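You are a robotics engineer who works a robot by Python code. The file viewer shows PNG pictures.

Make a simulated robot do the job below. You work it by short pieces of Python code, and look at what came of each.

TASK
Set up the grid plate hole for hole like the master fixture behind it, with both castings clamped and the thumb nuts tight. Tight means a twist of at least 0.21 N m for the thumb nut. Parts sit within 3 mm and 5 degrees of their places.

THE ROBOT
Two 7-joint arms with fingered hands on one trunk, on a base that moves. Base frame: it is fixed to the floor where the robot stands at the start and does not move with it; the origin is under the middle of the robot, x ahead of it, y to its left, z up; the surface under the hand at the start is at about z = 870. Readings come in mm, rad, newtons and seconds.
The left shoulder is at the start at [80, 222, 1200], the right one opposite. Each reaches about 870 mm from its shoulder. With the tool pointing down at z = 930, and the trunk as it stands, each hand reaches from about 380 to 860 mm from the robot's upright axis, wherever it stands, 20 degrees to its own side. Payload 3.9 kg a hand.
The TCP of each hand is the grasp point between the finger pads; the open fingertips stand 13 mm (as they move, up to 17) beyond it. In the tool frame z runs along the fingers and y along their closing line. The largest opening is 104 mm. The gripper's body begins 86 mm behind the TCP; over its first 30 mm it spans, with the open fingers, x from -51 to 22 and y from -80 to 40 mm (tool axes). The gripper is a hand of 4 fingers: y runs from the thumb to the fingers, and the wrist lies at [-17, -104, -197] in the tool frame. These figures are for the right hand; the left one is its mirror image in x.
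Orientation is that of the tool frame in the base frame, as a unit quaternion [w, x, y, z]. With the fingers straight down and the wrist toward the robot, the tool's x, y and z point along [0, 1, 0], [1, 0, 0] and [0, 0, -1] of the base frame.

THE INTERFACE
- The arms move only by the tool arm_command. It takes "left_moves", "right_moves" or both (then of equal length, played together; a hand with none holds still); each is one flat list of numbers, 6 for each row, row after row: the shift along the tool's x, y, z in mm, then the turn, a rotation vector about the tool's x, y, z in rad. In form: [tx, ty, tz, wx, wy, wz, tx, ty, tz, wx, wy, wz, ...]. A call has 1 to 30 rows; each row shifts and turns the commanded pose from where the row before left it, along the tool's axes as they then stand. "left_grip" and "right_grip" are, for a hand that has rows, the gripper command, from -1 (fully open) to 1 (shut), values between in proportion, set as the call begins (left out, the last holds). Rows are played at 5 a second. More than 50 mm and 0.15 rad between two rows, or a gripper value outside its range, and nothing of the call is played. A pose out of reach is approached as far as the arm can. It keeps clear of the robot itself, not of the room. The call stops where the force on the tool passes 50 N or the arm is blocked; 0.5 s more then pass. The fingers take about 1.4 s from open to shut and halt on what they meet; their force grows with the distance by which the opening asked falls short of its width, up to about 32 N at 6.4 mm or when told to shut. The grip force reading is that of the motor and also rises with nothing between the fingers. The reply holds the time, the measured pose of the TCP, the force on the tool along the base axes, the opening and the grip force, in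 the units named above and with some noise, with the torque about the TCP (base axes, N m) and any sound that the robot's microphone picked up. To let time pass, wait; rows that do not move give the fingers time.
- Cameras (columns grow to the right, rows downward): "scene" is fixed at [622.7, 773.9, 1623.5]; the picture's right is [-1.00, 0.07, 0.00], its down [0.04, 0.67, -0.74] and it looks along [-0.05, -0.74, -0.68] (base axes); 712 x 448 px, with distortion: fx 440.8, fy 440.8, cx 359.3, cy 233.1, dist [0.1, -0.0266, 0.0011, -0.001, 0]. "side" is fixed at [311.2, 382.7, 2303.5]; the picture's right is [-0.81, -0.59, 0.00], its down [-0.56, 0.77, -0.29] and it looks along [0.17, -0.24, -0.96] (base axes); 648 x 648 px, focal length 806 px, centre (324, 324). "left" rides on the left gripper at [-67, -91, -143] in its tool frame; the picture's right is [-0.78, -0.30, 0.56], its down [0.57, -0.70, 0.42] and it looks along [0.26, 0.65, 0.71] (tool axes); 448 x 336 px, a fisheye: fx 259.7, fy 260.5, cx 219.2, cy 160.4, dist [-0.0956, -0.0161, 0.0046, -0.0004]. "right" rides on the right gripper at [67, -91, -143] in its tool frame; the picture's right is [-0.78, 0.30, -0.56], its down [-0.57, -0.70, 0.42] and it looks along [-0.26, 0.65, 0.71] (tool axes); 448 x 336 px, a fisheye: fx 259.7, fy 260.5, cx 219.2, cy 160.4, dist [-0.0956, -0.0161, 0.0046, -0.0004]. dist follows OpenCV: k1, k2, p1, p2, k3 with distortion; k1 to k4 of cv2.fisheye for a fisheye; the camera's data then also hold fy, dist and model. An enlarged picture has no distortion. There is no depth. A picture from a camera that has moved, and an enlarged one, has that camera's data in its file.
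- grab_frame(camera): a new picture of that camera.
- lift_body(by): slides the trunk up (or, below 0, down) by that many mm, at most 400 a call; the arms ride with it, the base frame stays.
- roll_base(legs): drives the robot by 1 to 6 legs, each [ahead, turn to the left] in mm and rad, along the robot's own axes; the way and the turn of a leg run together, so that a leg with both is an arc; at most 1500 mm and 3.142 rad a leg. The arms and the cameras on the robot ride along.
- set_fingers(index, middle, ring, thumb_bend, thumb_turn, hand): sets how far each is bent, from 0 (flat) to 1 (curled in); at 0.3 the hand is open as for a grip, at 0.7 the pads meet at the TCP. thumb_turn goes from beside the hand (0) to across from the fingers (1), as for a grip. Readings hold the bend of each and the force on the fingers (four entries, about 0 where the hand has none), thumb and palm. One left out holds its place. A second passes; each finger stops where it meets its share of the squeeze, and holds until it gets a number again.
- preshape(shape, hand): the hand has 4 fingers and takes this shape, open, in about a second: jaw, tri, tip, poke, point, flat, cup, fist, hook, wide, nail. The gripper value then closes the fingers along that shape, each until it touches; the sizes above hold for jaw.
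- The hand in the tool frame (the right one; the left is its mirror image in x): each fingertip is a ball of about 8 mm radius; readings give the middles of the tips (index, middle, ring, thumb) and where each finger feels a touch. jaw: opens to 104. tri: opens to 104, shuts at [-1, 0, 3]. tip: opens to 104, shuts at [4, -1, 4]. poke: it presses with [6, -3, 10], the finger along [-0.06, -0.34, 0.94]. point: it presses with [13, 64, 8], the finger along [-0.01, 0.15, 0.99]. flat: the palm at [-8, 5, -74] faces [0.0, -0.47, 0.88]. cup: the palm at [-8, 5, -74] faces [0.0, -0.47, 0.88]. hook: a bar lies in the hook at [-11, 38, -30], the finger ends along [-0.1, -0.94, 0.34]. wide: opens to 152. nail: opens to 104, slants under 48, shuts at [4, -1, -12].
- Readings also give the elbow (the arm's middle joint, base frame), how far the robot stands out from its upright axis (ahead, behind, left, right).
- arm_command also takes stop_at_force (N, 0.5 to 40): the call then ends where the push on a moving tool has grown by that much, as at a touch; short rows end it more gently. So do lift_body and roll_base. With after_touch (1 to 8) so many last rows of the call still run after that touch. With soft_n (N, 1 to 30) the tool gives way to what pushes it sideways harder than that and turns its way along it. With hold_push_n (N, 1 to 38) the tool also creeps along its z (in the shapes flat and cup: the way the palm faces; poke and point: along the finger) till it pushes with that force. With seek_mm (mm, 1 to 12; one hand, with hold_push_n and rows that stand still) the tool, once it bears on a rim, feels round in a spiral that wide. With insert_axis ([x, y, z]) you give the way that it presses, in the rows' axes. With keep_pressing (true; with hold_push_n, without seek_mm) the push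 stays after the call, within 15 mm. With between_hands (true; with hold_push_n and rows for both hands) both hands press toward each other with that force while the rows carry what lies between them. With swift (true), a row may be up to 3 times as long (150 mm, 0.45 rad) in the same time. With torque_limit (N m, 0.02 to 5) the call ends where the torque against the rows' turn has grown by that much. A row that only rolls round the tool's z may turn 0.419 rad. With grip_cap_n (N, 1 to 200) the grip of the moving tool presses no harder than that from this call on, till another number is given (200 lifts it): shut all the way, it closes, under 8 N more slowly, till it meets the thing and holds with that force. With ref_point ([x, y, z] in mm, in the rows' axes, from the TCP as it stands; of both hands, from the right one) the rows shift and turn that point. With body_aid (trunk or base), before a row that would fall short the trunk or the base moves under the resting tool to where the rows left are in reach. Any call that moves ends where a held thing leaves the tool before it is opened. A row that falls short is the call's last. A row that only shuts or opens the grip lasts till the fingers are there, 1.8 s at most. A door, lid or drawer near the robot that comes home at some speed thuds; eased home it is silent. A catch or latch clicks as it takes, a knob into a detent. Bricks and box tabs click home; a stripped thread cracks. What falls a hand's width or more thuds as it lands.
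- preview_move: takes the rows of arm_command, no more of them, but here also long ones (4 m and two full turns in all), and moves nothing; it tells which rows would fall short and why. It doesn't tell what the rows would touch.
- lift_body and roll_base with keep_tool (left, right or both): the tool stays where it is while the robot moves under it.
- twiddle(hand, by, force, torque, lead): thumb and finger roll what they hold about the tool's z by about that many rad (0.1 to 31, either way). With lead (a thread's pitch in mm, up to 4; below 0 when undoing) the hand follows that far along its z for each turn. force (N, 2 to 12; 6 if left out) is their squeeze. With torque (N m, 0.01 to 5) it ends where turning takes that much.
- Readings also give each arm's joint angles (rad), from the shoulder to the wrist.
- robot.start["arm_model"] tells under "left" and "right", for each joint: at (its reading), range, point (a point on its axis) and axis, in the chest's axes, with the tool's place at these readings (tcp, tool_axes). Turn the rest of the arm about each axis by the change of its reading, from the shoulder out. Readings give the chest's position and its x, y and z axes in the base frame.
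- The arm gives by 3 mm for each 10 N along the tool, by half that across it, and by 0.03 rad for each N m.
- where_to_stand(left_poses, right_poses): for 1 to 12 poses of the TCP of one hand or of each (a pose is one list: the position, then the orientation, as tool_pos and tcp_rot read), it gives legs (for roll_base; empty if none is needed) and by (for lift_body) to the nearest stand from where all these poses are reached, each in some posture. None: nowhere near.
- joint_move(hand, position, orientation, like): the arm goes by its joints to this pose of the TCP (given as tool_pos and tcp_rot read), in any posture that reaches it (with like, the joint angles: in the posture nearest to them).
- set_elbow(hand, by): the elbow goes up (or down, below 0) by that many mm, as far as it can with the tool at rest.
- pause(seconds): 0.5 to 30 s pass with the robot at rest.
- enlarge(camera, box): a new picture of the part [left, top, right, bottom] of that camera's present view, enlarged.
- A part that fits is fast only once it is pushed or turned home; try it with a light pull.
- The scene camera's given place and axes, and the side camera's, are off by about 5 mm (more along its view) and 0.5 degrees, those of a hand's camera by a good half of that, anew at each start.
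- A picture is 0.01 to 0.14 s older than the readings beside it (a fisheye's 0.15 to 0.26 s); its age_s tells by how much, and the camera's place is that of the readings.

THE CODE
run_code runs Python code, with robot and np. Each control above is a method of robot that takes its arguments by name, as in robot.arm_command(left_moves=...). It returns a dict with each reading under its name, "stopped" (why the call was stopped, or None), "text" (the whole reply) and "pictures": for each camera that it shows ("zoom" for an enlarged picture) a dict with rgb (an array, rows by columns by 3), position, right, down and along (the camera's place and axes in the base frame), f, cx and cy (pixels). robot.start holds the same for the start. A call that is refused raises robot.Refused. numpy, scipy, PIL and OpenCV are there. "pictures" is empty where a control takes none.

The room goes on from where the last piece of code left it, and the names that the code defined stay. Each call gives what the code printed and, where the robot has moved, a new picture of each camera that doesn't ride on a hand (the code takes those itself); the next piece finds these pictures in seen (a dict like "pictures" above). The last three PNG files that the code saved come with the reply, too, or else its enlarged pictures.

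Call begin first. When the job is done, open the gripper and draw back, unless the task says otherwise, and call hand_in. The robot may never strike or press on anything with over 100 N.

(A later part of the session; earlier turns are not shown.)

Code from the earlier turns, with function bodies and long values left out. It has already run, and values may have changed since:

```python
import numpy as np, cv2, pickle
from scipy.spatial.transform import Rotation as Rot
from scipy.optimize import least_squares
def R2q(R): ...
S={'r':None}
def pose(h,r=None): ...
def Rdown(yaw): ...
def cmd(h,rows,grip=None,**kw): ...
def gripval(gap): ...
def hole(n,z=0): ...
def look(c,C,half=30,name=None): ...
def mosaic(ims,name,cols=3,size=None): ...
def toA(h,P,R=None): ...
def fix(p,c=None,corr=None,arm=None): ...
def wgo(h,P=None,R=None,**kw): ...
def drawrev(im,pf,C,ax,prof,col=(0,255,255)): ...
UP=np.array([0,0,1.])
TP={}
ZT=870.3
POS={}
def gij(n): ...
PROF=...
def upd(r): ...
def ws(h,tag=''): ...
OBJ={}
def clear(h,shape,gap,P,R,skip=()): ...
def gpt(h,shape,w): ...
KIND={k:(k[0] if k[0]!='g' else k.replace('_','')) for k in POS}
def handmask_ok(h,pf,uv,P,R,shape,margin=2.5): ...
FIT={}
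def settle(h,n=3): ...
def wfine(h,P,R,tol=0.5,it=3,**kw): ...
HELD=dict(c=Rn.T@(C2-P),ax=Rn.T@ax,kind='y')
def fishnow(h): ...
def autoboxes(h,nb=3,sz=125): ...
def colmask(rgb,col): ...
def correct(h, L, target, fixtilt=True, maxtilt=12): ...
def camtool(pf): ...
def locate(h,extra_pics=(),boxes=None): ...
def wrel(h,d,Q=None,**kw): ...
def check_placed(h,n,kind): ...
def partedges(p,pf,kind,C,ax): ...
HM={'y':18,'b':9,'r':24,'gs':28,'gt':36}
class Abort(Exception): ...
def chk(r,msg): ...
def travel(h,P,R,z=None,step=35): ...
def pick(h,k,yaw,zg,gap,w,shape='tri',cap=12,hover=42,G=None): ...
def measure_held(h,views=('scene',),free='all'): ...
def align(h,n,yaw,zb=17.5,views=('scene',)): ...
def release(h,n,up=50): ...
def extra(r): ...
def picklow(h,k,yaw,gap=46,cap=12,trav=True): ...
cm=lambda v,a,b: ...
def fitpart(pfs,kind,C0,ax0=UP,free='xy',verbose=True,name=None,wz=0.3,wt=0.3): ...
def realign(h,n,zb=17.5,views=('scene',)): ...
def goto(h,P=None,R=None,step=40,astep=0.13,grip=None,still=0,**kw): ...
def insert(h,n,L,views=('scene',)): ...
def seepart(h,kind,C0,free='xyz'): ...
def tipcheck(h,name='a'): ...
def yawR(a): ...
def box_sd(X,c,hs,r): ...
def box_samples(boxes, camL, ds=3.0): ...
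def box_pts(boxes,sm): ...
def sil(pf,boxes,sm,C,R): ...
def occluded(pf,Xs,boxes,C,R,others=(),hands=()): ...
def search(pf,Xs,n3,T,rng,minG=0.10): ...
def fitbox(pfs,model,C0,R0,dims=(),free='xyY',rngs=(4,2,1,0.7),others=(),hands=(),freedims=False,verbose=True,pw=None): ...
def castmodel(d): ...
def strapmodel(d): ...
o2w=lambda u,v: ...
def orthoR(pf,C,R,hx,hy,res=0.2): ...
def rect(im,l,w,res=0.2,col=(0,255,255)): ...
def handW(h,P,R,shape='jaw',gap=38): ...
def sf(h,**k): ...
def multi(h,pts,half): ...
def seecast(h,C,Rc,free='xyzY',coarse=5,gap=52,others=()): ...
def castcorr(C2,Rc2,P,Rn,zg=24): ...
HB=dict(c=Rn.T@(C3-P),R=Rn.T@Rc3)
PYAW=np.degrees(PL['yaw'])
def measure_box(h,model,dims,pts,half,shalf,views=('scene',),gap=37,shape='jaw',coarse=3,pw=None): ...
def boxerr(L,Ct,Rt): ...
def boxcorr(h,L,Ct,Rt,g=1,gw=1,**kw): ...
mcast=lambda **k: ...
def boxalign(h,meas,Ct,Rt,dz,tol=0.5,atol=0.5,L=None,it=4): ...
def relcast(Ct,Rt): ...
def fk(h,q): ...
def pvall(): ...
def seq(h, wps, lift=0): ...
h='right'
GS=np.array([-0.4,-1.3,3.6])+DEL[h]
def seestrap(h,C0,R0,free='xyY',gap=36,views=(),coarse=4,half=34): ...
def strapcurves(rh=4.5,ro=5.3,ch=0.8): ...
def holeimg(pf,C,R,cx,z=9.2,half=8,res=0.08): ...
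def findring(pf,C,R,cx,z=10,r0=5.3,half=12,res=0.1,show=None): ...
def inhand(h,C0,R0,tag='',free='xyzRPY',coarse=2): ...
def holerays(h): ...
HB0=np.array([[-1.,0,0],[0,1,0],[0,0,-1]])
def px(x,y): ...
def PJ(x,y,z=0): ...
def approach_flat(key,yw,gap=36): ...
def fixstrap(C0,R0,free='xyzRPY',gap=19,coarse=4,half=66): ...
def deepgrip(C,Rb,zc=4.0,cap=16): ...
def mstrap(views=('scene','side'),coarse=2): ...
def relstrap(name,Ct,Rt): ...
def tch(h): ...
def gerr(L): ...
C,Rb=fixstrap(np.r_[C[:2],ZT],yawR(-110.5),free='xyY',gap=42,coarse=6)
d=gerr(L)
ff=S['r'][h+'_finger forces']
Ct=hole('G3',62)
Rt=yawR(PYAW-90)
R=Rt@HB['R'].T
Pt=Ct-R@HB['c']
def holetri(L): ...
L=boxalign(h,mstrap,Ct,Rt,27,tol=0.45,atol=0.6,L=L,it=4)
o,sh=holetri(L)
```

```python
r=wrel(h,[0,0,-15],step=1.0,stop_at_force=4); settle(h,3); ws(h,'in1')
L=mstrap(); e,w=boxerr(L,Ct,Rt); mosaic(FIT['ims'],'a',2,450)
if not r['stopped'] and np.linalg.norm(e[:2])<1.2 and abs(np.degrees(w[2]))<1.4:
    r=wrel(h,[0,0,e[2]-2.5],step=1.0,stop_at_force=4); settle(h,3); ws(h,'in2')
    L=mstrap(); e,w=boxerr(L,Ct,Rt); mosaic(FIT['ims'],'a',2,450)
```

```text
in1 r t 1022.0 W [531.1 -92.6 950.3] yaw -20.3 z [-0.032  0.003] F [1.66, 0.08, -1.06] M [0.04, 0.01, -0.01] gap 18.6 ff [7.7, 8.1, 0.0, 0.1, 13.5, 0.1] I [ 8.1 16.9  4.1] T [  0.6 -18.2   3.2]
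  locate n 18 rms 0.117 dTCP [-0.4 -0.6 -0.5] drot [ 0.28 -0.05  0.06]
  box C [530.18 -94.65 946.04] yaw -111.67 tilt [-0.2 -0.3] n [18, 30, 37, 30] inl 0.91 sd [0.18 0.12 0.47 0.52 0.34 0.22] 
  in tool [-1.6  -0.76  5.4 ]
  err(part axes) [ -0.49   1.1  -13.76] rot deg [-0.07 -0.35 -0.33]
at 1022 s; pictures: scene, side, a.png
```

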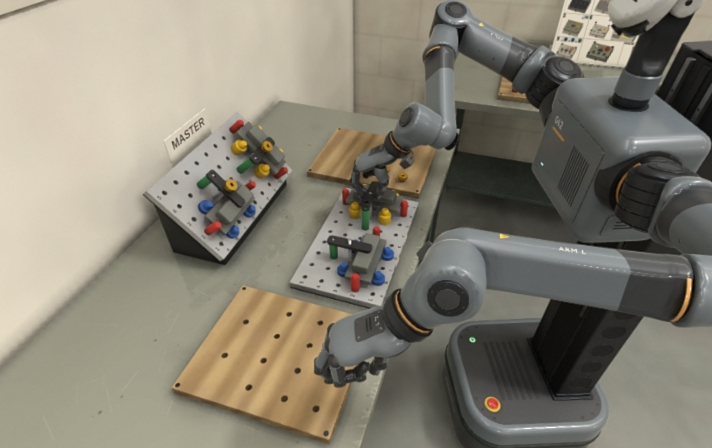

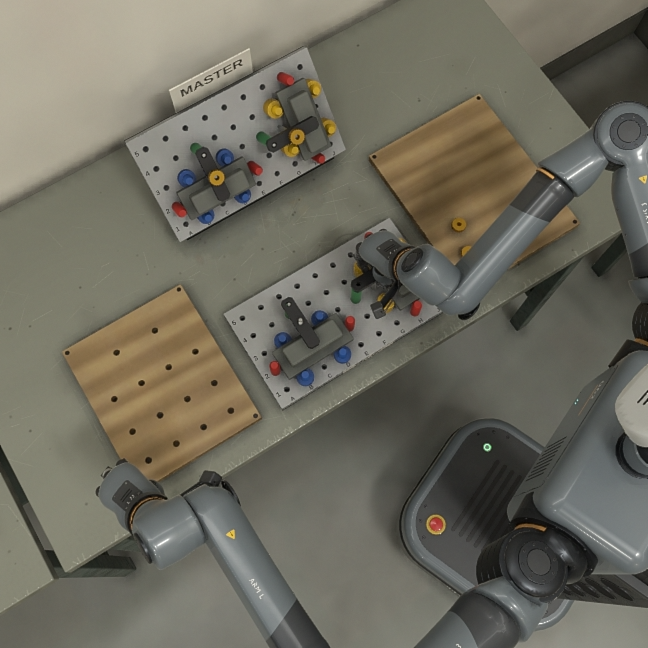

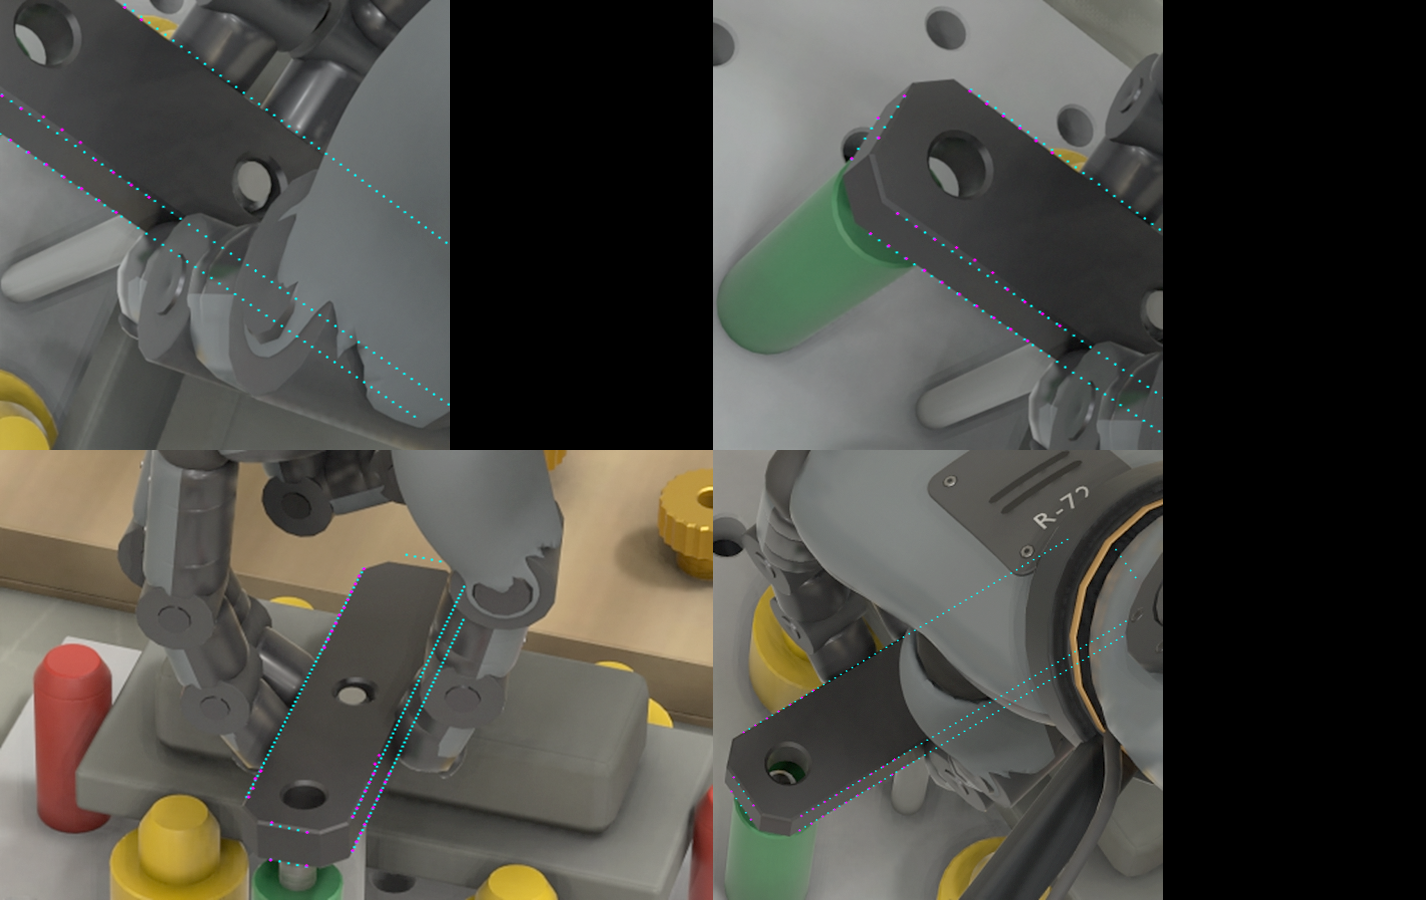

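```python
r=wrel(h,[0.8,0,-1],step=1.0,still=1)
r=wrel(h,[0,0,e[2]-2],step=1.0,stop_at_force=5); settle(h,3); ws(h,'in2')
L=mstrap(); e,w=boxerr(L,Ct,Rt); mosaic(FIT['ims'],'a',2,450)
```

```text
STOPPED stopped in row 14 (right hand): the force on the tool changed by as mu
in2 r t 1026.7 W [532.  -91.8 938.3] yaw -20.4 z [-0.034  0.002] F [-0.2, -0.39, 0.3] M [-0.04, -0.03, -0.01] gap 18.8 ff [7.4, 7.8, 0.0, 0.1, 15.2, 0.0] I [ 8.1 16.9  4.1] T [  0.6 -18.2   3.2]
  locate n 16 rms 0.092 dTCP [-0.  -0.1 -1. ] drot [ 0.3  -0.04  0.03]
  box C [530.9  -94.33 934.05] yaw -111.75 tilt [-0.4   0.66] n [18, 30, 36, 30] inl 0.80 sd [0.21 0.14 0.53 0.61 0.36 0.24] 
  in tool [-1.691 -0.763  5.586]
  err(part axes) [ 0.08  0.55 -1.77] rot deg [-0.61  0.47 -0.26]
at 1027 s; pictures: scene, side, a.png
```

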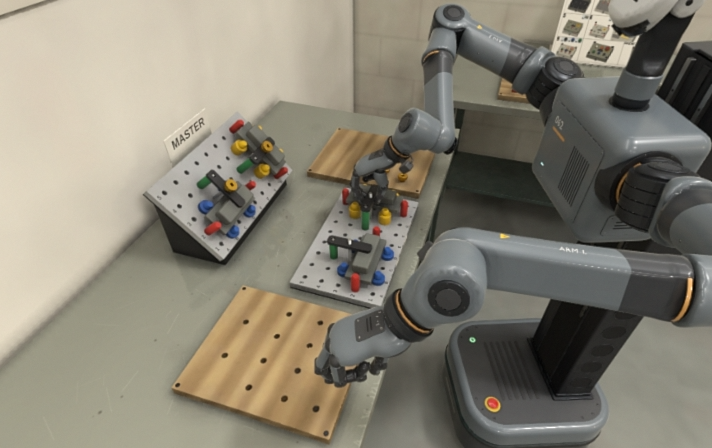

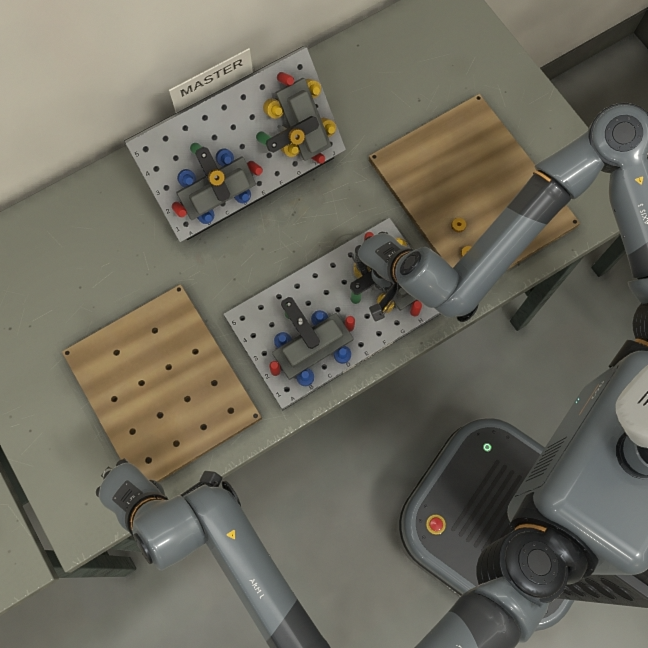

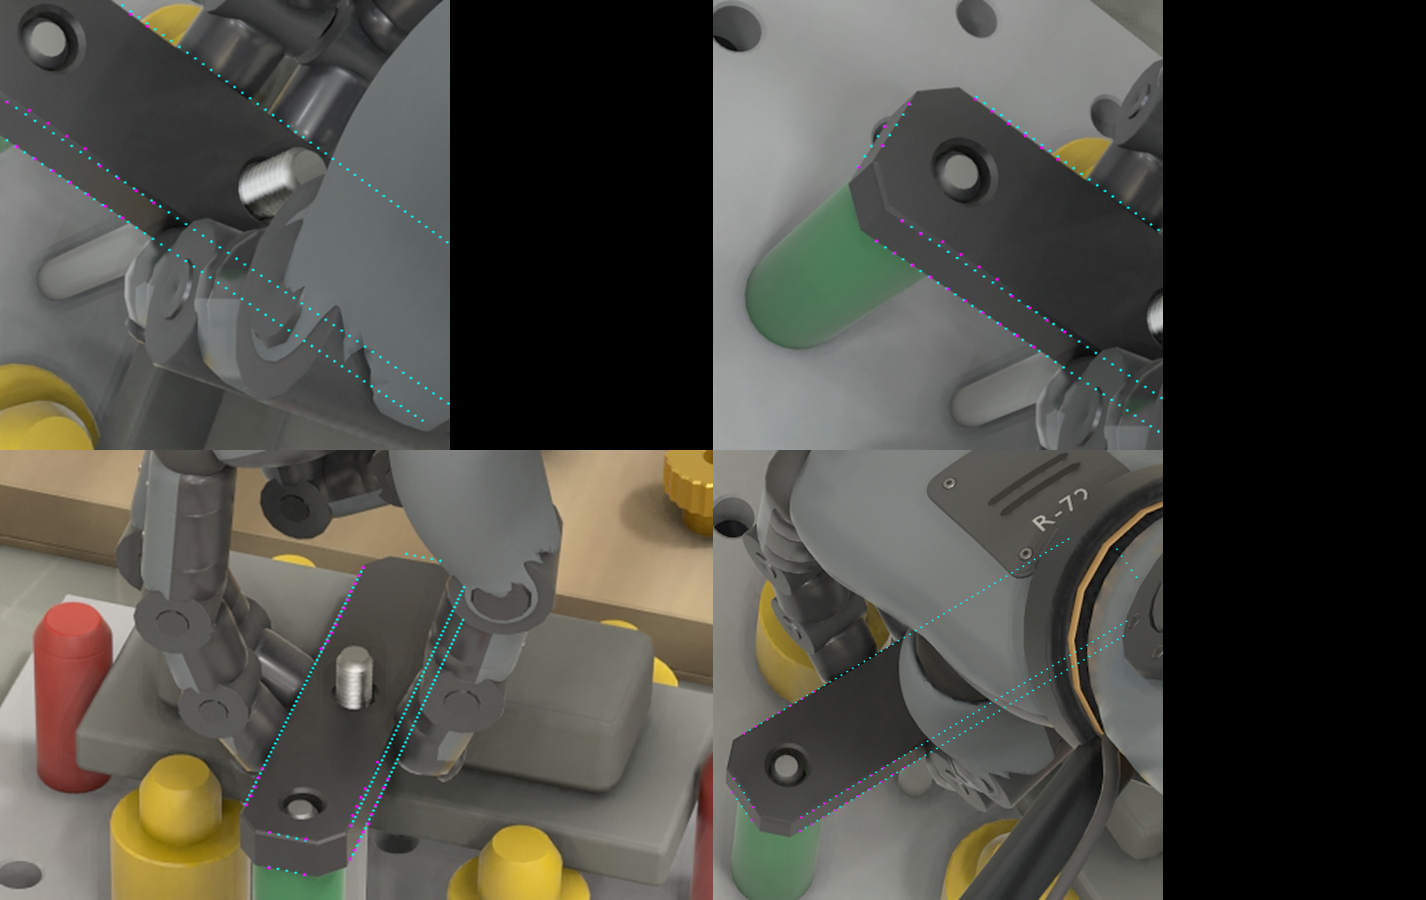

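```python
SC2=relstrap('strap2',Ct,Rt)
chk(wrel(h,[0,0,25],step=15),'up')
```

```text
open r t 1028.6 W [532.1 -91.9 938.2] yaw -20.4 z [-0.035  0.003] F [-0.06, 0.18, 0.14] M [0.0, 0.03, -0.02] gap 35.7 ff [0.0, 0.0, 0.0, 0.1, 0.1, 0.0] I [ 8.7 25.3  3.8] T [  0.2 -26.9   2.6]
  locate n 16 rms 0.117 dTCP [-0.5 -0.4  0.7] drot [ 0.27 -0.18 -0.  ]
  box C [531.74 -94.82 930.88] yaw -111.03 tilt [-2.34 -0.66] n [54, 26, 90] inl 0.92 sd [0.23 0.23 0.59 0.54 0.36 0.19] 
  err(part axes) [-0.06 -0.41  1.39] rot deg [-1.94 -1.48 -0.95]
at 1032 s; pictures: scene, side, a.png
```

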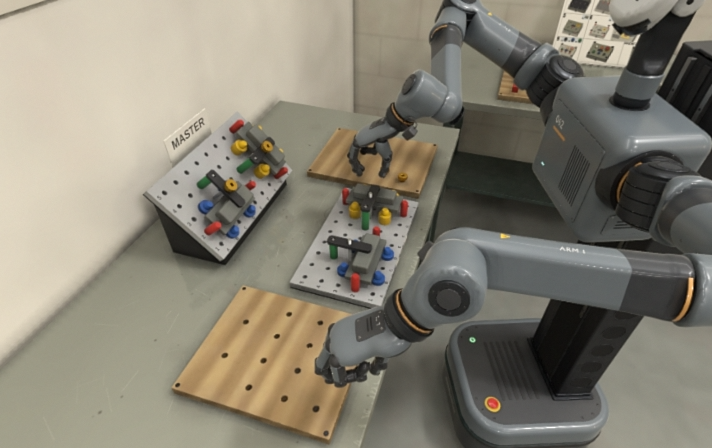

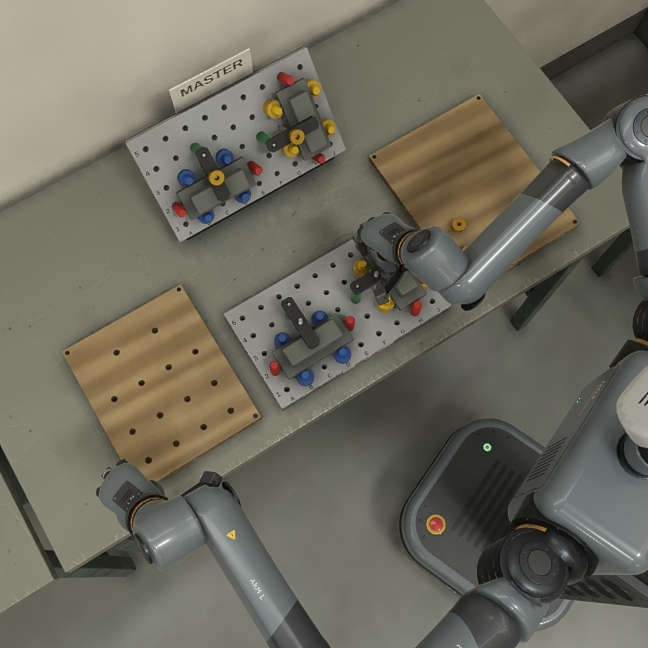

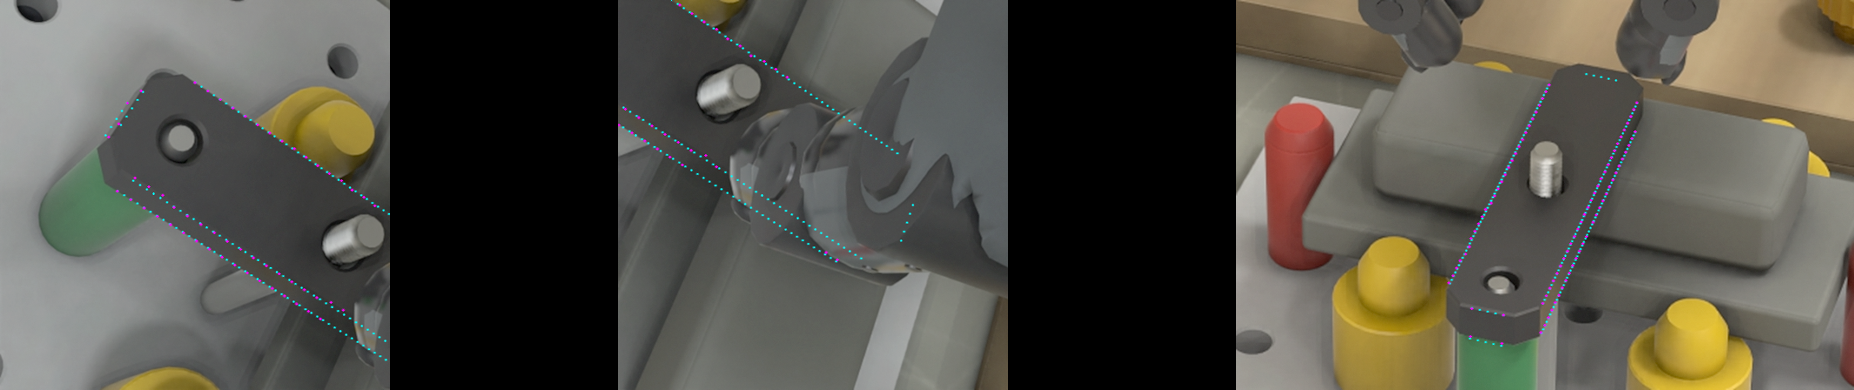

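```python
PROF['yn']=[(0,0),(8,0),(8,9.5),(13.8,9.5),(13.8,20.4),(0,20.4)]; HM['yn']=14
N1=np.r_[TP['n1'][:2],ZT]; N2=np.r_[TP['n2'][:2],ZT]
for yw in (-20,0,20):
    print(yw,seq(h,[(N1+UP*130,yw),(N1+UP*18,yw),(N1+UP*130,yw),(hole('C3',130),10),(hole('C3',76),10),(hole('C3',76),-50),(hole('C3',140),10),(N2+UP*130,yw),(N2+UP*18,yw),(N2+UP*130,yw),(hole('G3',140),0),(hole('G3',90),0),(hole('G3',90),-60)]))
chk(wgo(h,np.r_[N1[:2],1010],Rdown(0),step=30),'go')
chk(wgo(h,N1+UP*(15+45)-Rdown(0)@GS,Rdown(0),step=15,still=3),'hover')
ps=[fix(look('scene',N1+UP*10,24)),fix(look(h,N1+UP*12,26)),fix(look('scene',N2+UP*10,24))]
ims=[]
for pf,N in zip(ps,(N1,N1,N2)):
    im=(255*(pf['rgb']/255.)**0.7).astype(np.uint8); drawrev(im,pf,N,UP,PROF['yn']); ims.append(im)
mosaic(ims+[p['rgb'] for p in ps],'a',3,390)
```

```text
-20 13 rows: right hand would fall short: row 8, 9, 10, 11 (row 8: joint 4, 6 at its end (1 is at the shoulder); short by 87.0 mm and 0.122 rad; another posture of the arm reaches the last pose; with body_aid the robot looks for a place from which the rows are in reach)
0 13 rows: right hand would fall short: row 4, 5, 6, 7, 8, 9, 10, 11, 12, 13 (row 4: joint 1, 2 at its end (1 is at the shoulder); short by 153.0 mm and 0.07 rad; another posture of the arm reaches the last pose; with body_aid the robot looks for a place from which the rows are in reach)
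20 13 rows: right hand would fall short: row 8, 9, 10, 11 (row 8: joint 4, 6 at its end (1 is at the shoulder); short by 63.0 mm and 0.017 rad; another posture of the arm reaches the last pose; with body_aid the robot looks for a place from which the rows are in reach)
at 1037 s; pictures: scene, side, a.png
```

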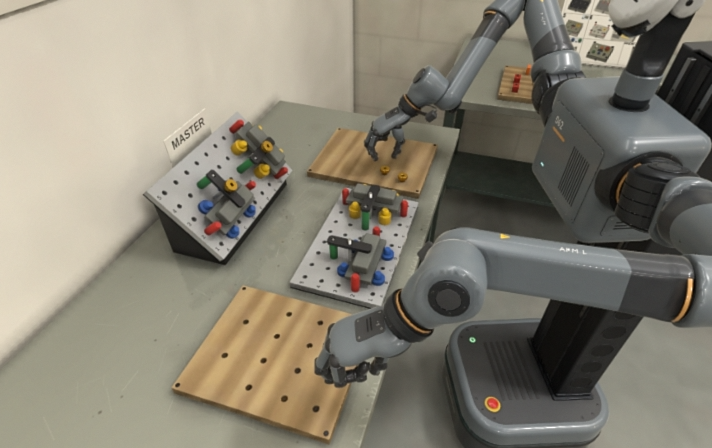

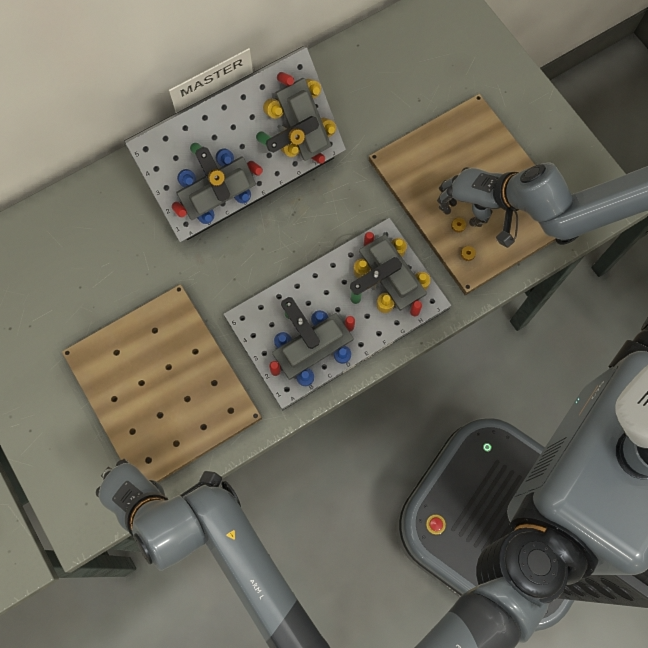

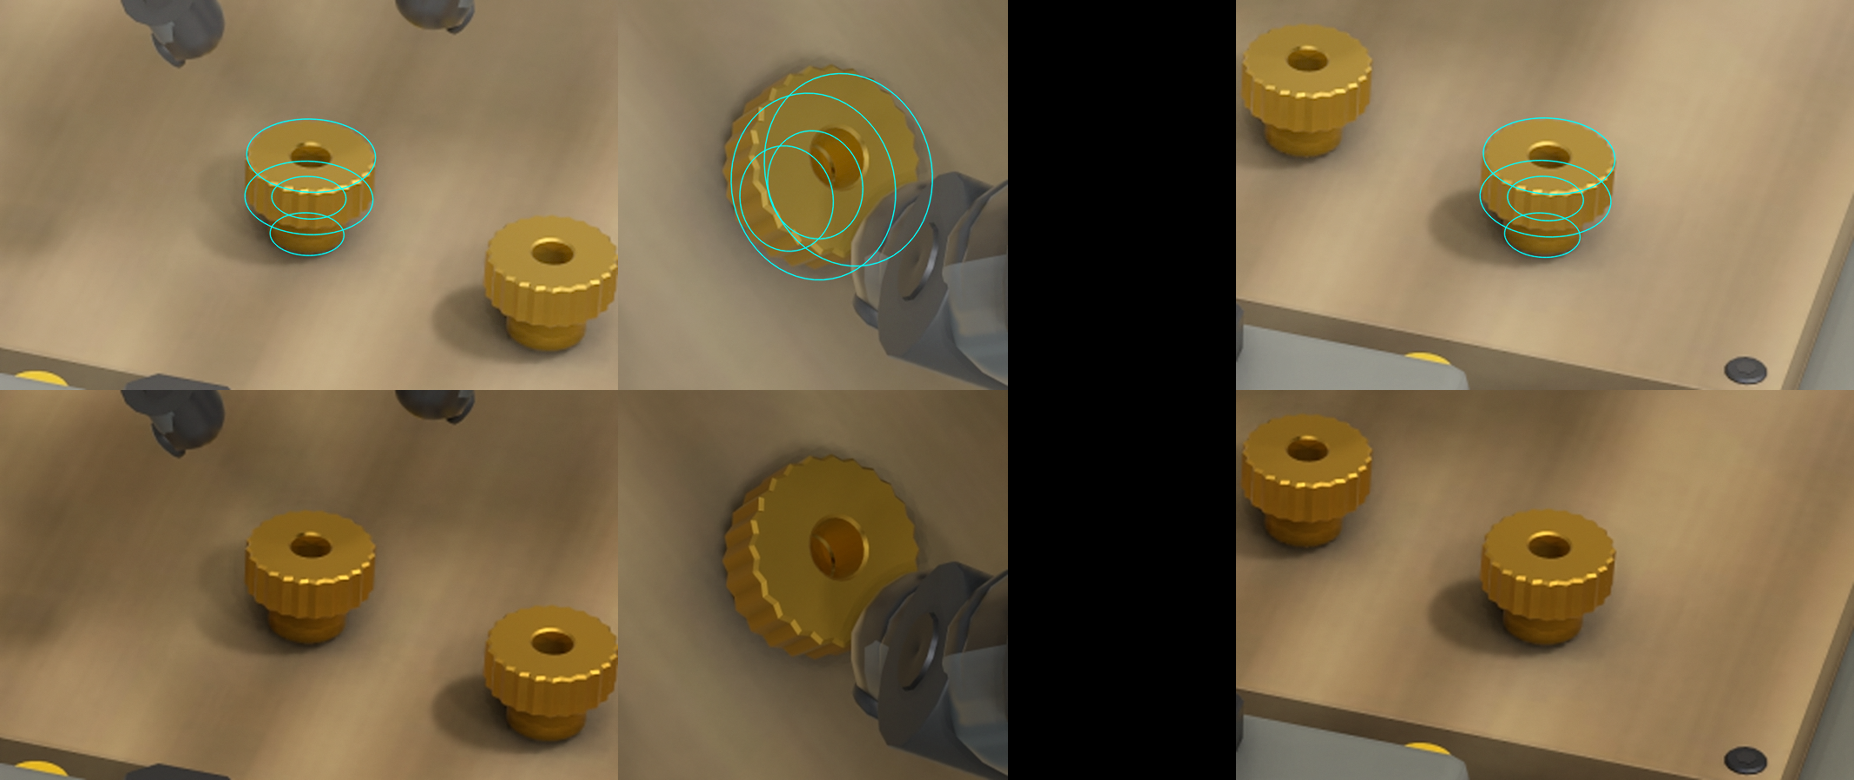

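```python
PROF['yn']=[(0,0),(7.4,0),(8,0.6),(8,10.5),(13.8,10.5),(13.8,19.6),(13.3,20.1),(0,20.1)]
chk(wrel(h,[0,0,25],step=12),'up')
r=upd(robot.lift_body(by=130,keep_tool='both')); print(r['stopped'],r['chest position']); ws('left'); ws('right'); print(r['right_joint angles'],r['right_elbow'])
for yw in (-20,0,20):
    print(yw,seq(h,[(N1+UP*80,yw),(N1+UP*18,yw),(N1+UP*130,yw),(hole('C3',130),10),(hole('C3',76),10),(hole('C3',76),-50),(hole('C3',140),10),(N2+UP*130,yw),(N2+UP*18,yw),(N2+UP*130,yw),(hole('G3',140),0),(hole('G3',90),0),(hole('G3',90),-60)]))
```

```text
None [-0.3, -0.3, 1264.5]
 l t 1041.4 W [ 602.8  443.2 1046.9] yaw 0.1 z [-0.006 -0.   ] F [0.1, -0.8, -0.3] M [-0.01, -0.01, 0.0] gap 33.7 ff [0.1, 0.0, 0.1, 0.0, 0.0, 0.1] I [-9.1 24.4  4.2] T [ -0.7 -24.7   2.6]
 r t 1041.4 W [ 472.8 -292.4  955.6] yaw -0.1 z [ 0.007 -0.004] F [0.8, 0.5, 0.6] M [0.01, -0.03, 0.0] gap 35.6 ff [0.0, 0.1, 0.0, 0.0, 0.0, 0.1] I [ 8.7 25.3  3.8] T [  0.2 -26.9   2.6]
[-0.962, 2.262, 0.281, 2.251, 0.271, -0.51, 1.937] [163.7, -462.0, 1392.3]
-20 13 rows: right hand would fall short: row 2, 4, 5, 6, 7, 8, 9, 10, 11, 12, 13 (row 2: joint 1, 2 at its end (1 is at the shoulder); short by 12.0 mm and 0.0 rad; another posture of the arm reaches the last pose; with body_aid the robot looks for a place from which the rows are in reach)
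0 13 rows: right hand would fall short: row 4, 5, 6, 7, 8, 11, 12, 13 (row 4: joint 1, 2 at its end (1 is at the shoulder); short by 216.0 mm and 0.105 rad; another posture of the arm reaches the last pose; with body_aid the robot looks for a place from which the rows are in reach)
20 13 rows: right hand would fall short: row 2, 4, 5, 6, 7, 8, 11, 12, 13 (row 2: joint 1, 7 at its end (1 is at the shoulder); short by 12.0 mm and 0.0 rad; another posture of the arm reaches the last pose; with body_aid the robot looks for a place from which the rows are in reach)
at 1041 s; pictures: scene, side
```

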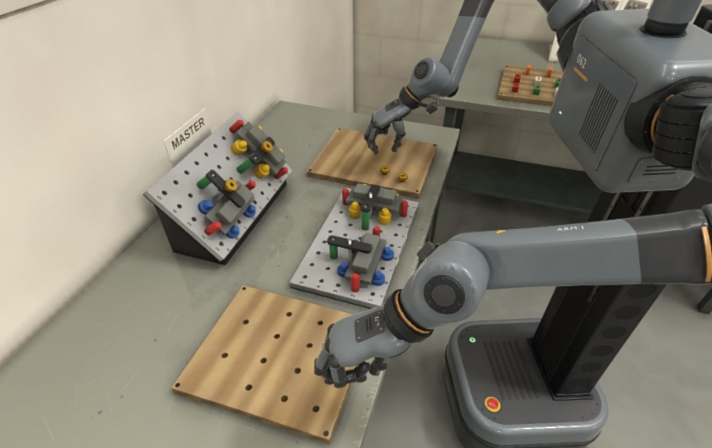

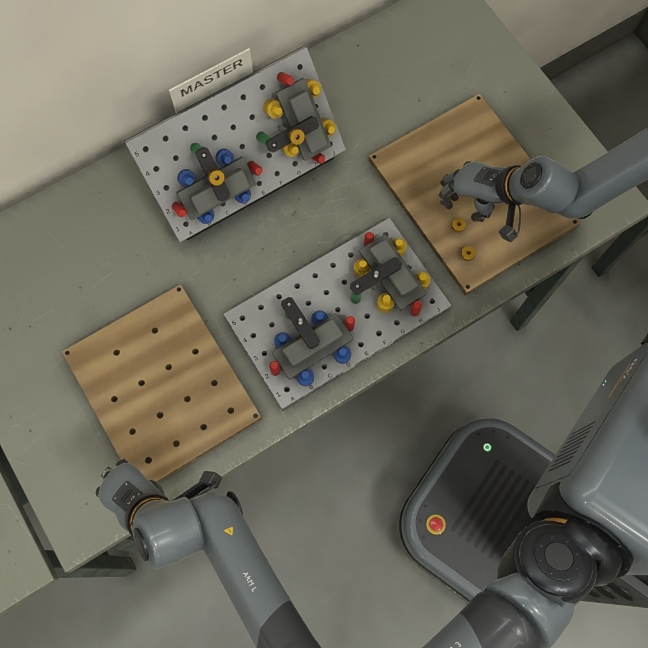

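```python
chk(wgo(h,np.array([520,-330,1010.]),Rdown(0),step=20),'up')
r=upd(robot.set_elbow(hand=h,by=-170)); print(r['stopped']); ws('right'); print(r['right_joint angles'],r['right_elbow'])
for yw in (-20,0,20):
    print(yw,seq(h,[(N1+UP*80,yw),(N1+UP*18,yw),(N1+UP*130,yw),(hole('C3',130),10),(hole('C3',76),10),(hole('C3',76),-50),(hole('C3',140),10),(N2+UP*130,yw),(N2+UP*18,yw),(N2+UP*130,yw),(hole('G3',140),0),(hole('G3',90),0),(hole('G3',90),-60)]))
```

```text
>> right hand out of reach, approached as far as the arm can: row 1
None
 r t 1044.8 W [ 518.1 -331.4 1007.3] yaw -0.2 z [-0.002  0.002] F [0.1, 0.1, 0.5] M [0.01, 0.02, 0.01] gap 35.6 ff [0.0, 0.0, 0.0, 0.1, 0.0, 0.0] I [ 8.7 25.3  3.8] T [  0.2 -26.9   2.6]
[-1.044, 2.105, 0.6, 2.175, 0.841, -0.555, 1.314] [138.3, -480.2, 1374.2]
-20 13 rows: right hand would fall short: row 2, 4, 5, 6, 7, 8, 9, 10, 11, 12, 13 (row 2: joint 1, 2 at its end (1 is at the shoulder); short by 11.0 mm and 0.0 rad; another posture of the arm reaches the last pose; with body_aid the robot looks for a place from which the rows are in reach)
0 13 rows: right hand would fall short: row 4, 5, 6, 7, 8, 11, 12, 13 (row 4: joint 1, 2 at its end (1 is at the shoulder); short by 215.0 mm and 0.105 rad; another posture of the arm reaches the last pose; with body_aid the robot looks for a place from which the rows are in reach)
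20 13 rows: right hand would fall short: row 2, 4, 5, 6, 7, 8, 11, 12, 13 (row 2: joint 1, 7 at its end (1 is at the shoulder); short by 12.0 mm and 0.0 rad; another posture of the arm reaches the last pose; with body_aid the robot looks for a place from which the rows are in reach)
at 1045 s; pictures: scene, side
```

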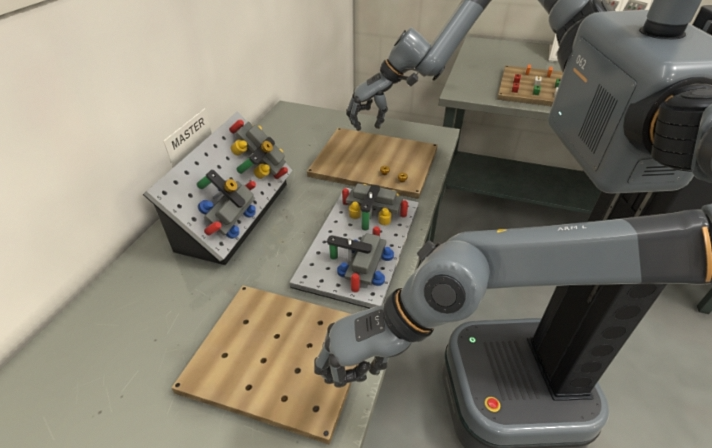

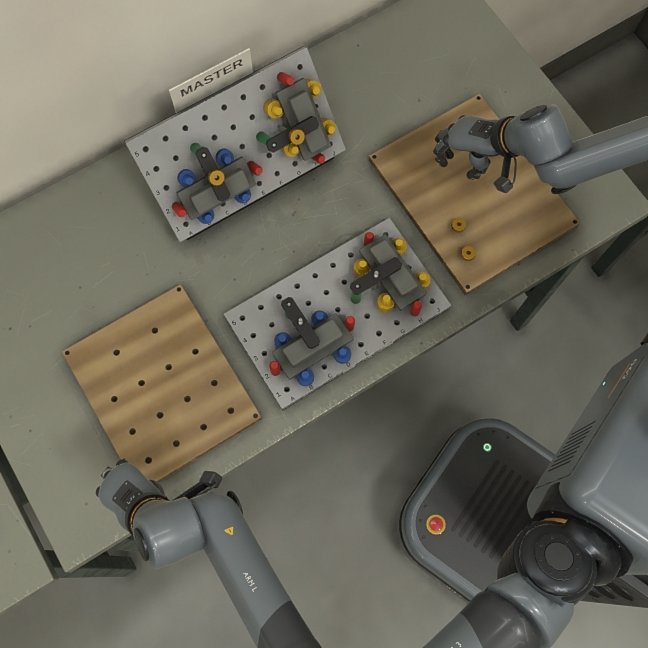

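```python
chk(wgo(h,np.array([520,-420,1150.]),Rdown(5),step=25),'up'); ws(h)
q0=np.array(S['r']['right_joint angles']); print(q0, fk(h,q0)[0], pose(h)[0])
def ik(h,P,R,ql,w=3):
    rng=np.array(robot.start['arm_model'][h]['range'])
    def f(q):
        o=fk(h,q); return np.r_[o[0]-P,300*Rot.from_matrix(o[1]@R.T).as_rotvec(),w*(q-ql)]
    return least_squares(f,np.clip(ql,rng[:,0]+.01,rng[:,1]-.01),bounds=(rng[:,0],rng[:,1])).x
PA,RA=pose(h); ql=np.array([1.44,1.75,-1.75,2.04,1.42,-0.6,0.38]); q1=ik(h,PA,RA,ql); print(q1,fk(h,q1)[0])
for t in np.linspace(0,1,9):
    o=fk(h,q0+(q1-q0)*t); print(round(t,2),o[0].round(0),o[1][:,2].round(2))
```

```text
r t 1047.3 W [ 521.2 -418.8 1154.3] yaw 5.4 z [0.001 0.002] F [-0.4, -0.2, 0.5] M [-0.01, 0.01, 0.02] gap 35.6 ff [0.1, 0.0, 0.0, 0.0, 0.0, 0.0] I [ 8.7 25.3  3.8] T [  0.2 -26.9   2.6]
[-0.703  1.794  0.787  2.042  1.574 -0.944  0.422] [ 522.55  -416.558 1157.634] [ 521.6 -416.3 1156.8]
[ 1.598  2.045 -1.589  2.161  1.596 -0.854  0.416] [ 521.613 -416.3   1156.787]
0.0 [ 523. -417. 1158.] [ 0.   -0.01 -1.  ]
0.12 [ 530. -399. 1149.] [-0.01 -0.02 -1.  ]
0.25 [ 536. -388. 1144.] [-0.02 -0.04 -1.  ]
0.38 [ 539. -386. 1144.] [-0.02 -0.06 -1.  ]
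0.5 [ 540. -390. 1147.] [-0.02 -0.08 -1.  ]
0.62 [ 538. -399. 1152.] [-0.02 -0.09 -1.  ]
0.75 [ 534. -408. 1157.] [-0.01 -0.08 -1.  ]
0.88 [ 528. -415. 1159.] [-0.01 -0.05 -1.  ]
1.0 [ 522. -416. 1157.] [ 0. -0. -1.]
at 1047 s; pictures: scene, side
```

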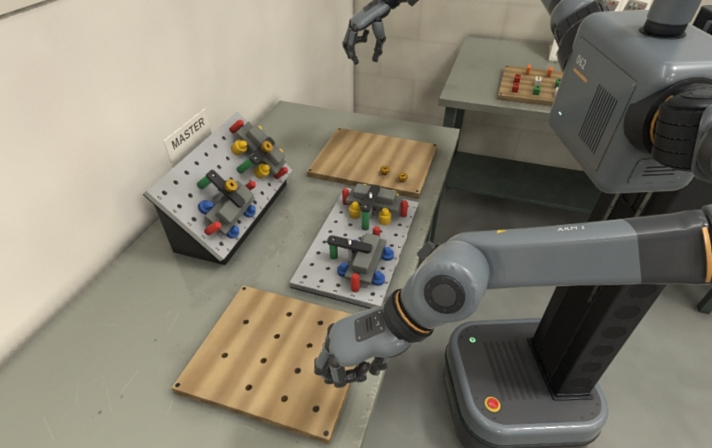

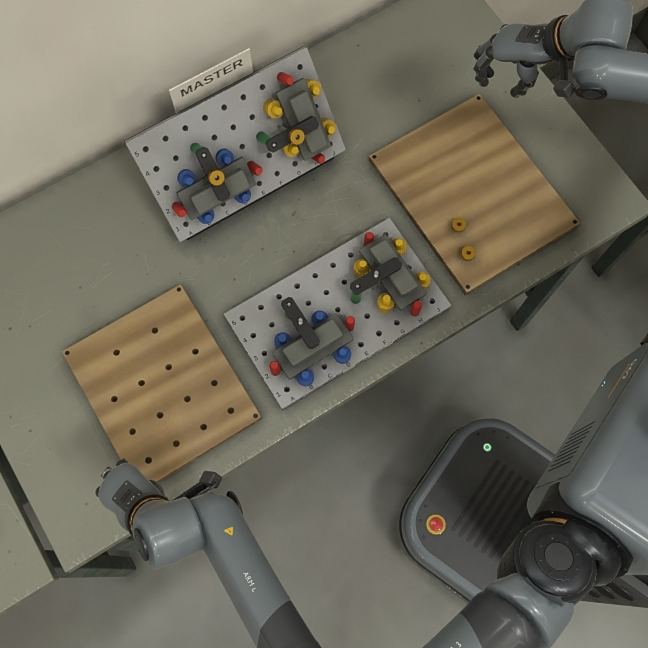

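```python
PA,RA=toA(h,np.array([520,-400,1100.]),Rdown(5)); q1=ik(h,PA,RA,np.array([1.3,1.6,-1.4,2.04,1.3,-0.7,0.5])); print(q1)
r=upd(robot.joint_move(hand=h,position=[float(x) for x in PA],orientation=[float(x) for x in R2q(RA)],like=[float(x) for x in q1])); print(r['stopped']); ws(h); print(r['right_joint angles'],r['right_elbow'],r['chest position'])
for yw in (-20,0,20):
    print(yw,seq(h,[(N1+UP*80,yw),(N1+UP*18,yw),(N1+UP*130,yw),(hole('C3',130),10),(hole('C3',76),10),(hole('C3',76),-50),(hole('C3',140),10),(N2+UP*130,yw),(N2+UP*18,yw),(N2+UP*130,yw),(hole('G3',140),0),(hole('G3',90),0),(hole('G3',90),-60)]))
```

```text
[ 1.281  2.014 -1.436  2.229  1.424 -0.705  0.58 ]
None
 r t 1050.8 W [ 520.1 -399.5 1100.5] yaw 5.3 z [-0.005 -0.006] F [0.2, 0.4, 0.2] M [0.02, 0.01, 0.04] gap 35.6 ff [0.1, 0.0, 0.1, 0.0, 0.0, 0.0] I [ 8.7 25.3  3.8] T [  0.2 -26.9   2.6]
[1.077, 2.012, -1.23, 2.222, 1.449, -0.696, 0.576] [80.7, -494.8, 1374.3] [1.4, 0.9, 1263.2]
-20 13 rows: every row is in reach
0 13 rows: every row is in reach
20 13 rows: every row is in reach
at 1051 s; pictures: scene, side
```

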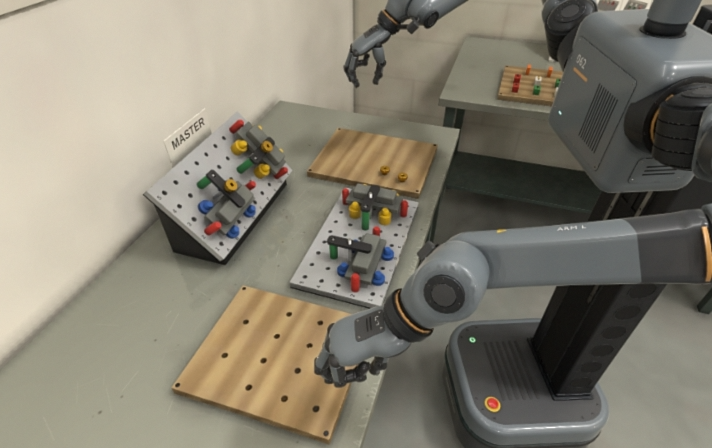

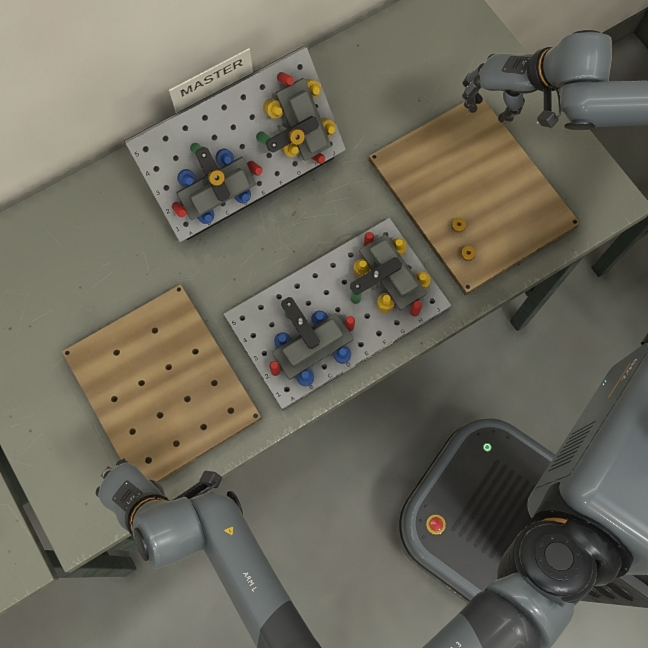

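```python
KIND['n1']=KIND['n2']='yn'; POS['n1']=N1; POS['n2']=N2
OBJ['n1']=('rev',N1,PROF['yn']); OBJ['n2']=('rev',N2,PROF['yn'])
G=gpt(h,'tri',28); zg=15.0; R=Rdown(0); Pg=N1+UP*zg-R@G
print(G,clear(h,'tri',42,Pg,R,['n1']))
cmd(h,[[0]*6],grip=gripval(42))
chk(wgo(h,Pg+UP*90,R,step=25),'go'); chk(wgo(h,Pg+UP*36,R,step=15,still=3),'hover'); ws(h)
C,ax,P,Rn=seepart(h,'yn',N1); d=C+UP*zg-(P+Rn@G); print(d)
mosaic(FIT['ims'],'a',2,450)
```

```text
[ 1.5 -0.2  2.8] (19.5, 'n2')
 r t 1054.9 W [ 470.3 -293.   923.1] yaw -0.2 z [-0.    -0.003] F [0.1, -0.11, -0.11] M [-0.02, 0.02, 0.01] gap 41.0 ff [0.0, 0.0, 0.0, 0.0, 0.0, 0.0] I [ 8.8 29.4  4.2] T [ -0.2 -30.3   3. ]
  fit yn C [ 469.99 -290.96  869.7 ] tilt [0. 0.] inl [(183, 220)] med 0.20
[ -0.351   1.607 -35.03 ]
at 1055 s; pictures: scene, side, a.png
```

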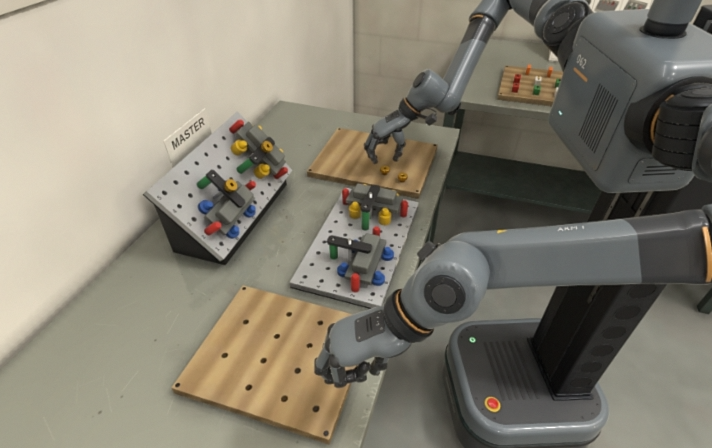

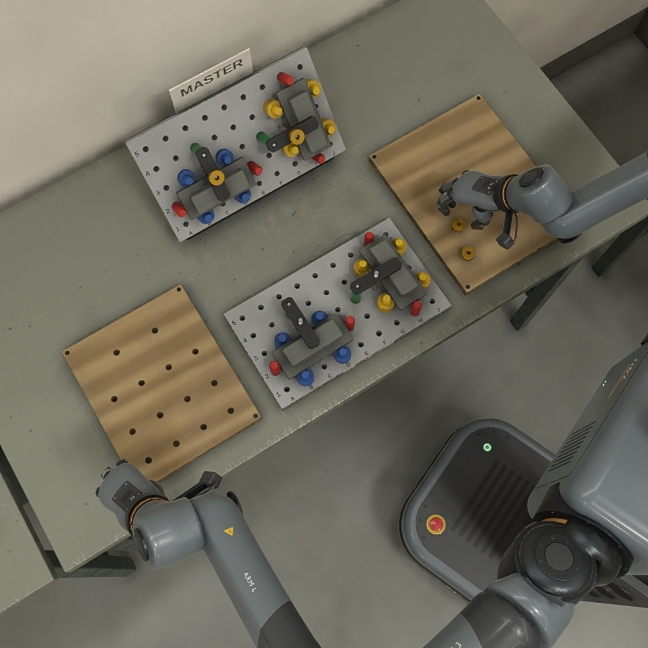

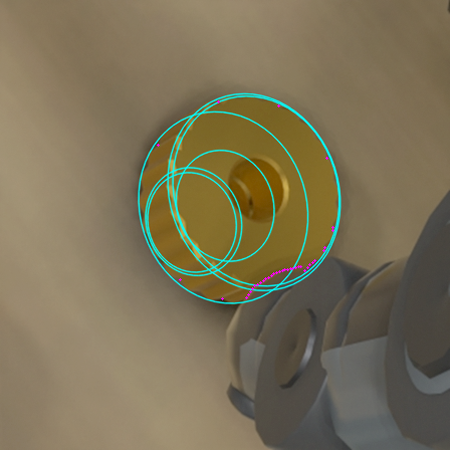

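```python
def picknut(k,C,cap=10):
    C,ax,P,Rn=seepart(h,'yn',C); d=C+UP*zg-(P+Rn@G); print('  d',d)
    if np.linalg.norm(d[:2])>6: raise Abort('far')
    wrel(h,[d[0],d[1],0],step=5,still=1); chk(wrel(h,[0,0,d[2]+1],step=5,stop_at_force=4),'descend'); settle(h,2)
    r=wrel(h,[0,0,-12],step=0.8,stop_at_force=2); settle(h,2); ws(h,'touch')
    if not r['stopped']: raise Abort('no touch')
    C,ax,P,Rn=seepart(h,'yn',C); d=C+UP*zg-(P+Rn@G); print('  d',d)
    if abs(d[2]-5.4)>3: raise Abort('odd height')
    wrel(h,[0.6*d[0],0.6*d[1],5.2],step=2,still=3)
    C,ax,P,Rn=seepart(h,'yn',C); d=C+UP*zg-(P+Rn@G); print('  d',d); I0=FIT['ims']
    cmd(h,[[0]*6]*3,grip=1,grip_cap_n=cap); settle(h,2); ws(h,'shut'); tch(h)
    C,ax,P,Rn=seepart(h,'yn',C); print('  in tool',Rn.T@(C+ax*zg-P)); I0=I0+FIT['ims']
    chk(wrel(h,[0,0,5],step=1.5,stop_at_force=8),'lift0'); settle(h,2); ws(h,'lift0'); tch(h)
    C,ax,P,Rn=seepart(h,'yn',C+UP*4); print('  in tool',Rn.T@(C+ax*zg-P))
    HELD.update(c=Rn.T@(C-P),ax=Rn.T@ax,kind='yn',gap=42,shape='tri'); OBJ.pop(k,None)
    mosaic(I0+[look('scene',C+UP*12,28)],'a',3,390)
picknut('n1',C)
```

```text
fit yn C [ 470.03 -291.    869.7 ] tilt [0. 0.] inl [(206, 252)] med 0.19
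  d [ -0.316   1.563 -35.03 ]
STOPPED stopped in row 13 (right hand): the force on the tool changed by as mu
touch r t 1061.4 W [ 470.9 -292.   881.8] yaw -0.2 z [-0.002 -0.004] F [-0.28, -0.06, 1.18] M [0.04, 0.02, -0.01] gap 41.6 ff [0.1, 0.0, 0.1, 0.0, 0.7, 0.0] I [ 8.8 29.4  4.2] T [ -0.2 -30.3   3. ]
  fit yn C [ 469.83 -289.91  869.7 ] tilt [0. 0.] inl [(179, 246)] med 0.13
  d [-1.227 -0.095  6.064]
  fit yn C [ 470.57 -291.14  869.7 ] tilt [0. 0.] inl [(208, 249)] med 0.14
  d [-0.842 -0.428 -1.366]
shut r t 1065.2 W [ 471.1 -291.9  885.7] yaw -0.2 z [-0.    -0.003] F [0.43, -0.02, -0.26] M [0.03, -0.02, -0.02] gap 21.3 ff [4.5, 5.1, 0.0, 0.1, 9.2, 0.0] I [ 8.3 17.   4.1] T [ -0.6 -20.4   2.9]
   tips [[8.3, 17.0, 4.1], [-11.1, 16.3, 4.2], [-30.6, -4.4, -63.4], [-0.6, -20.4, 2.9]] touch [[4.5, 12.3, 4.2], [-9.2, 12.1, 3.7], None, [-0.7, -14.2, 2.8]]
  fit yn C [ 471.85 -291.05  869.7 ] tilt [0. 0.] inl [(152, 234)] med 0.12
  in tool [1.202 0.051 2.547]
lift0 r t 1066.8 W [ 470.9 -291.6  891.1] yaw -0.2 z [-0.    -0.003] F [-0.26, 0.11, -0.44] M [-0.02, 0.0, 0.0] gap 21.3 ff [4.4, 5.1, 0.0, 0.0, 9.2, 0.1] I [ 8.3 17.   4.1] T [ -0.6 -20.4   2.9]
   tips [[8.3, 17.0, 4.1], [-11.1, 16.3, 4.2], [-30.6, -4.4, -63.4], [-0.6, -20.4, 2.9]] touch [[5.9, 12.6, 4.1], [-7.7, 11.0, 4.0], None, [-0.6, -14.2, 2.9]]
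  fit yn C [ 473.34 -291.46  869.7 ] tilt [0. 0.] inl [(157, 239)] med 0.20
  in tool [-0.674  3.236  6.792]
at 1067 s; pictures: scene, side, a.png
```

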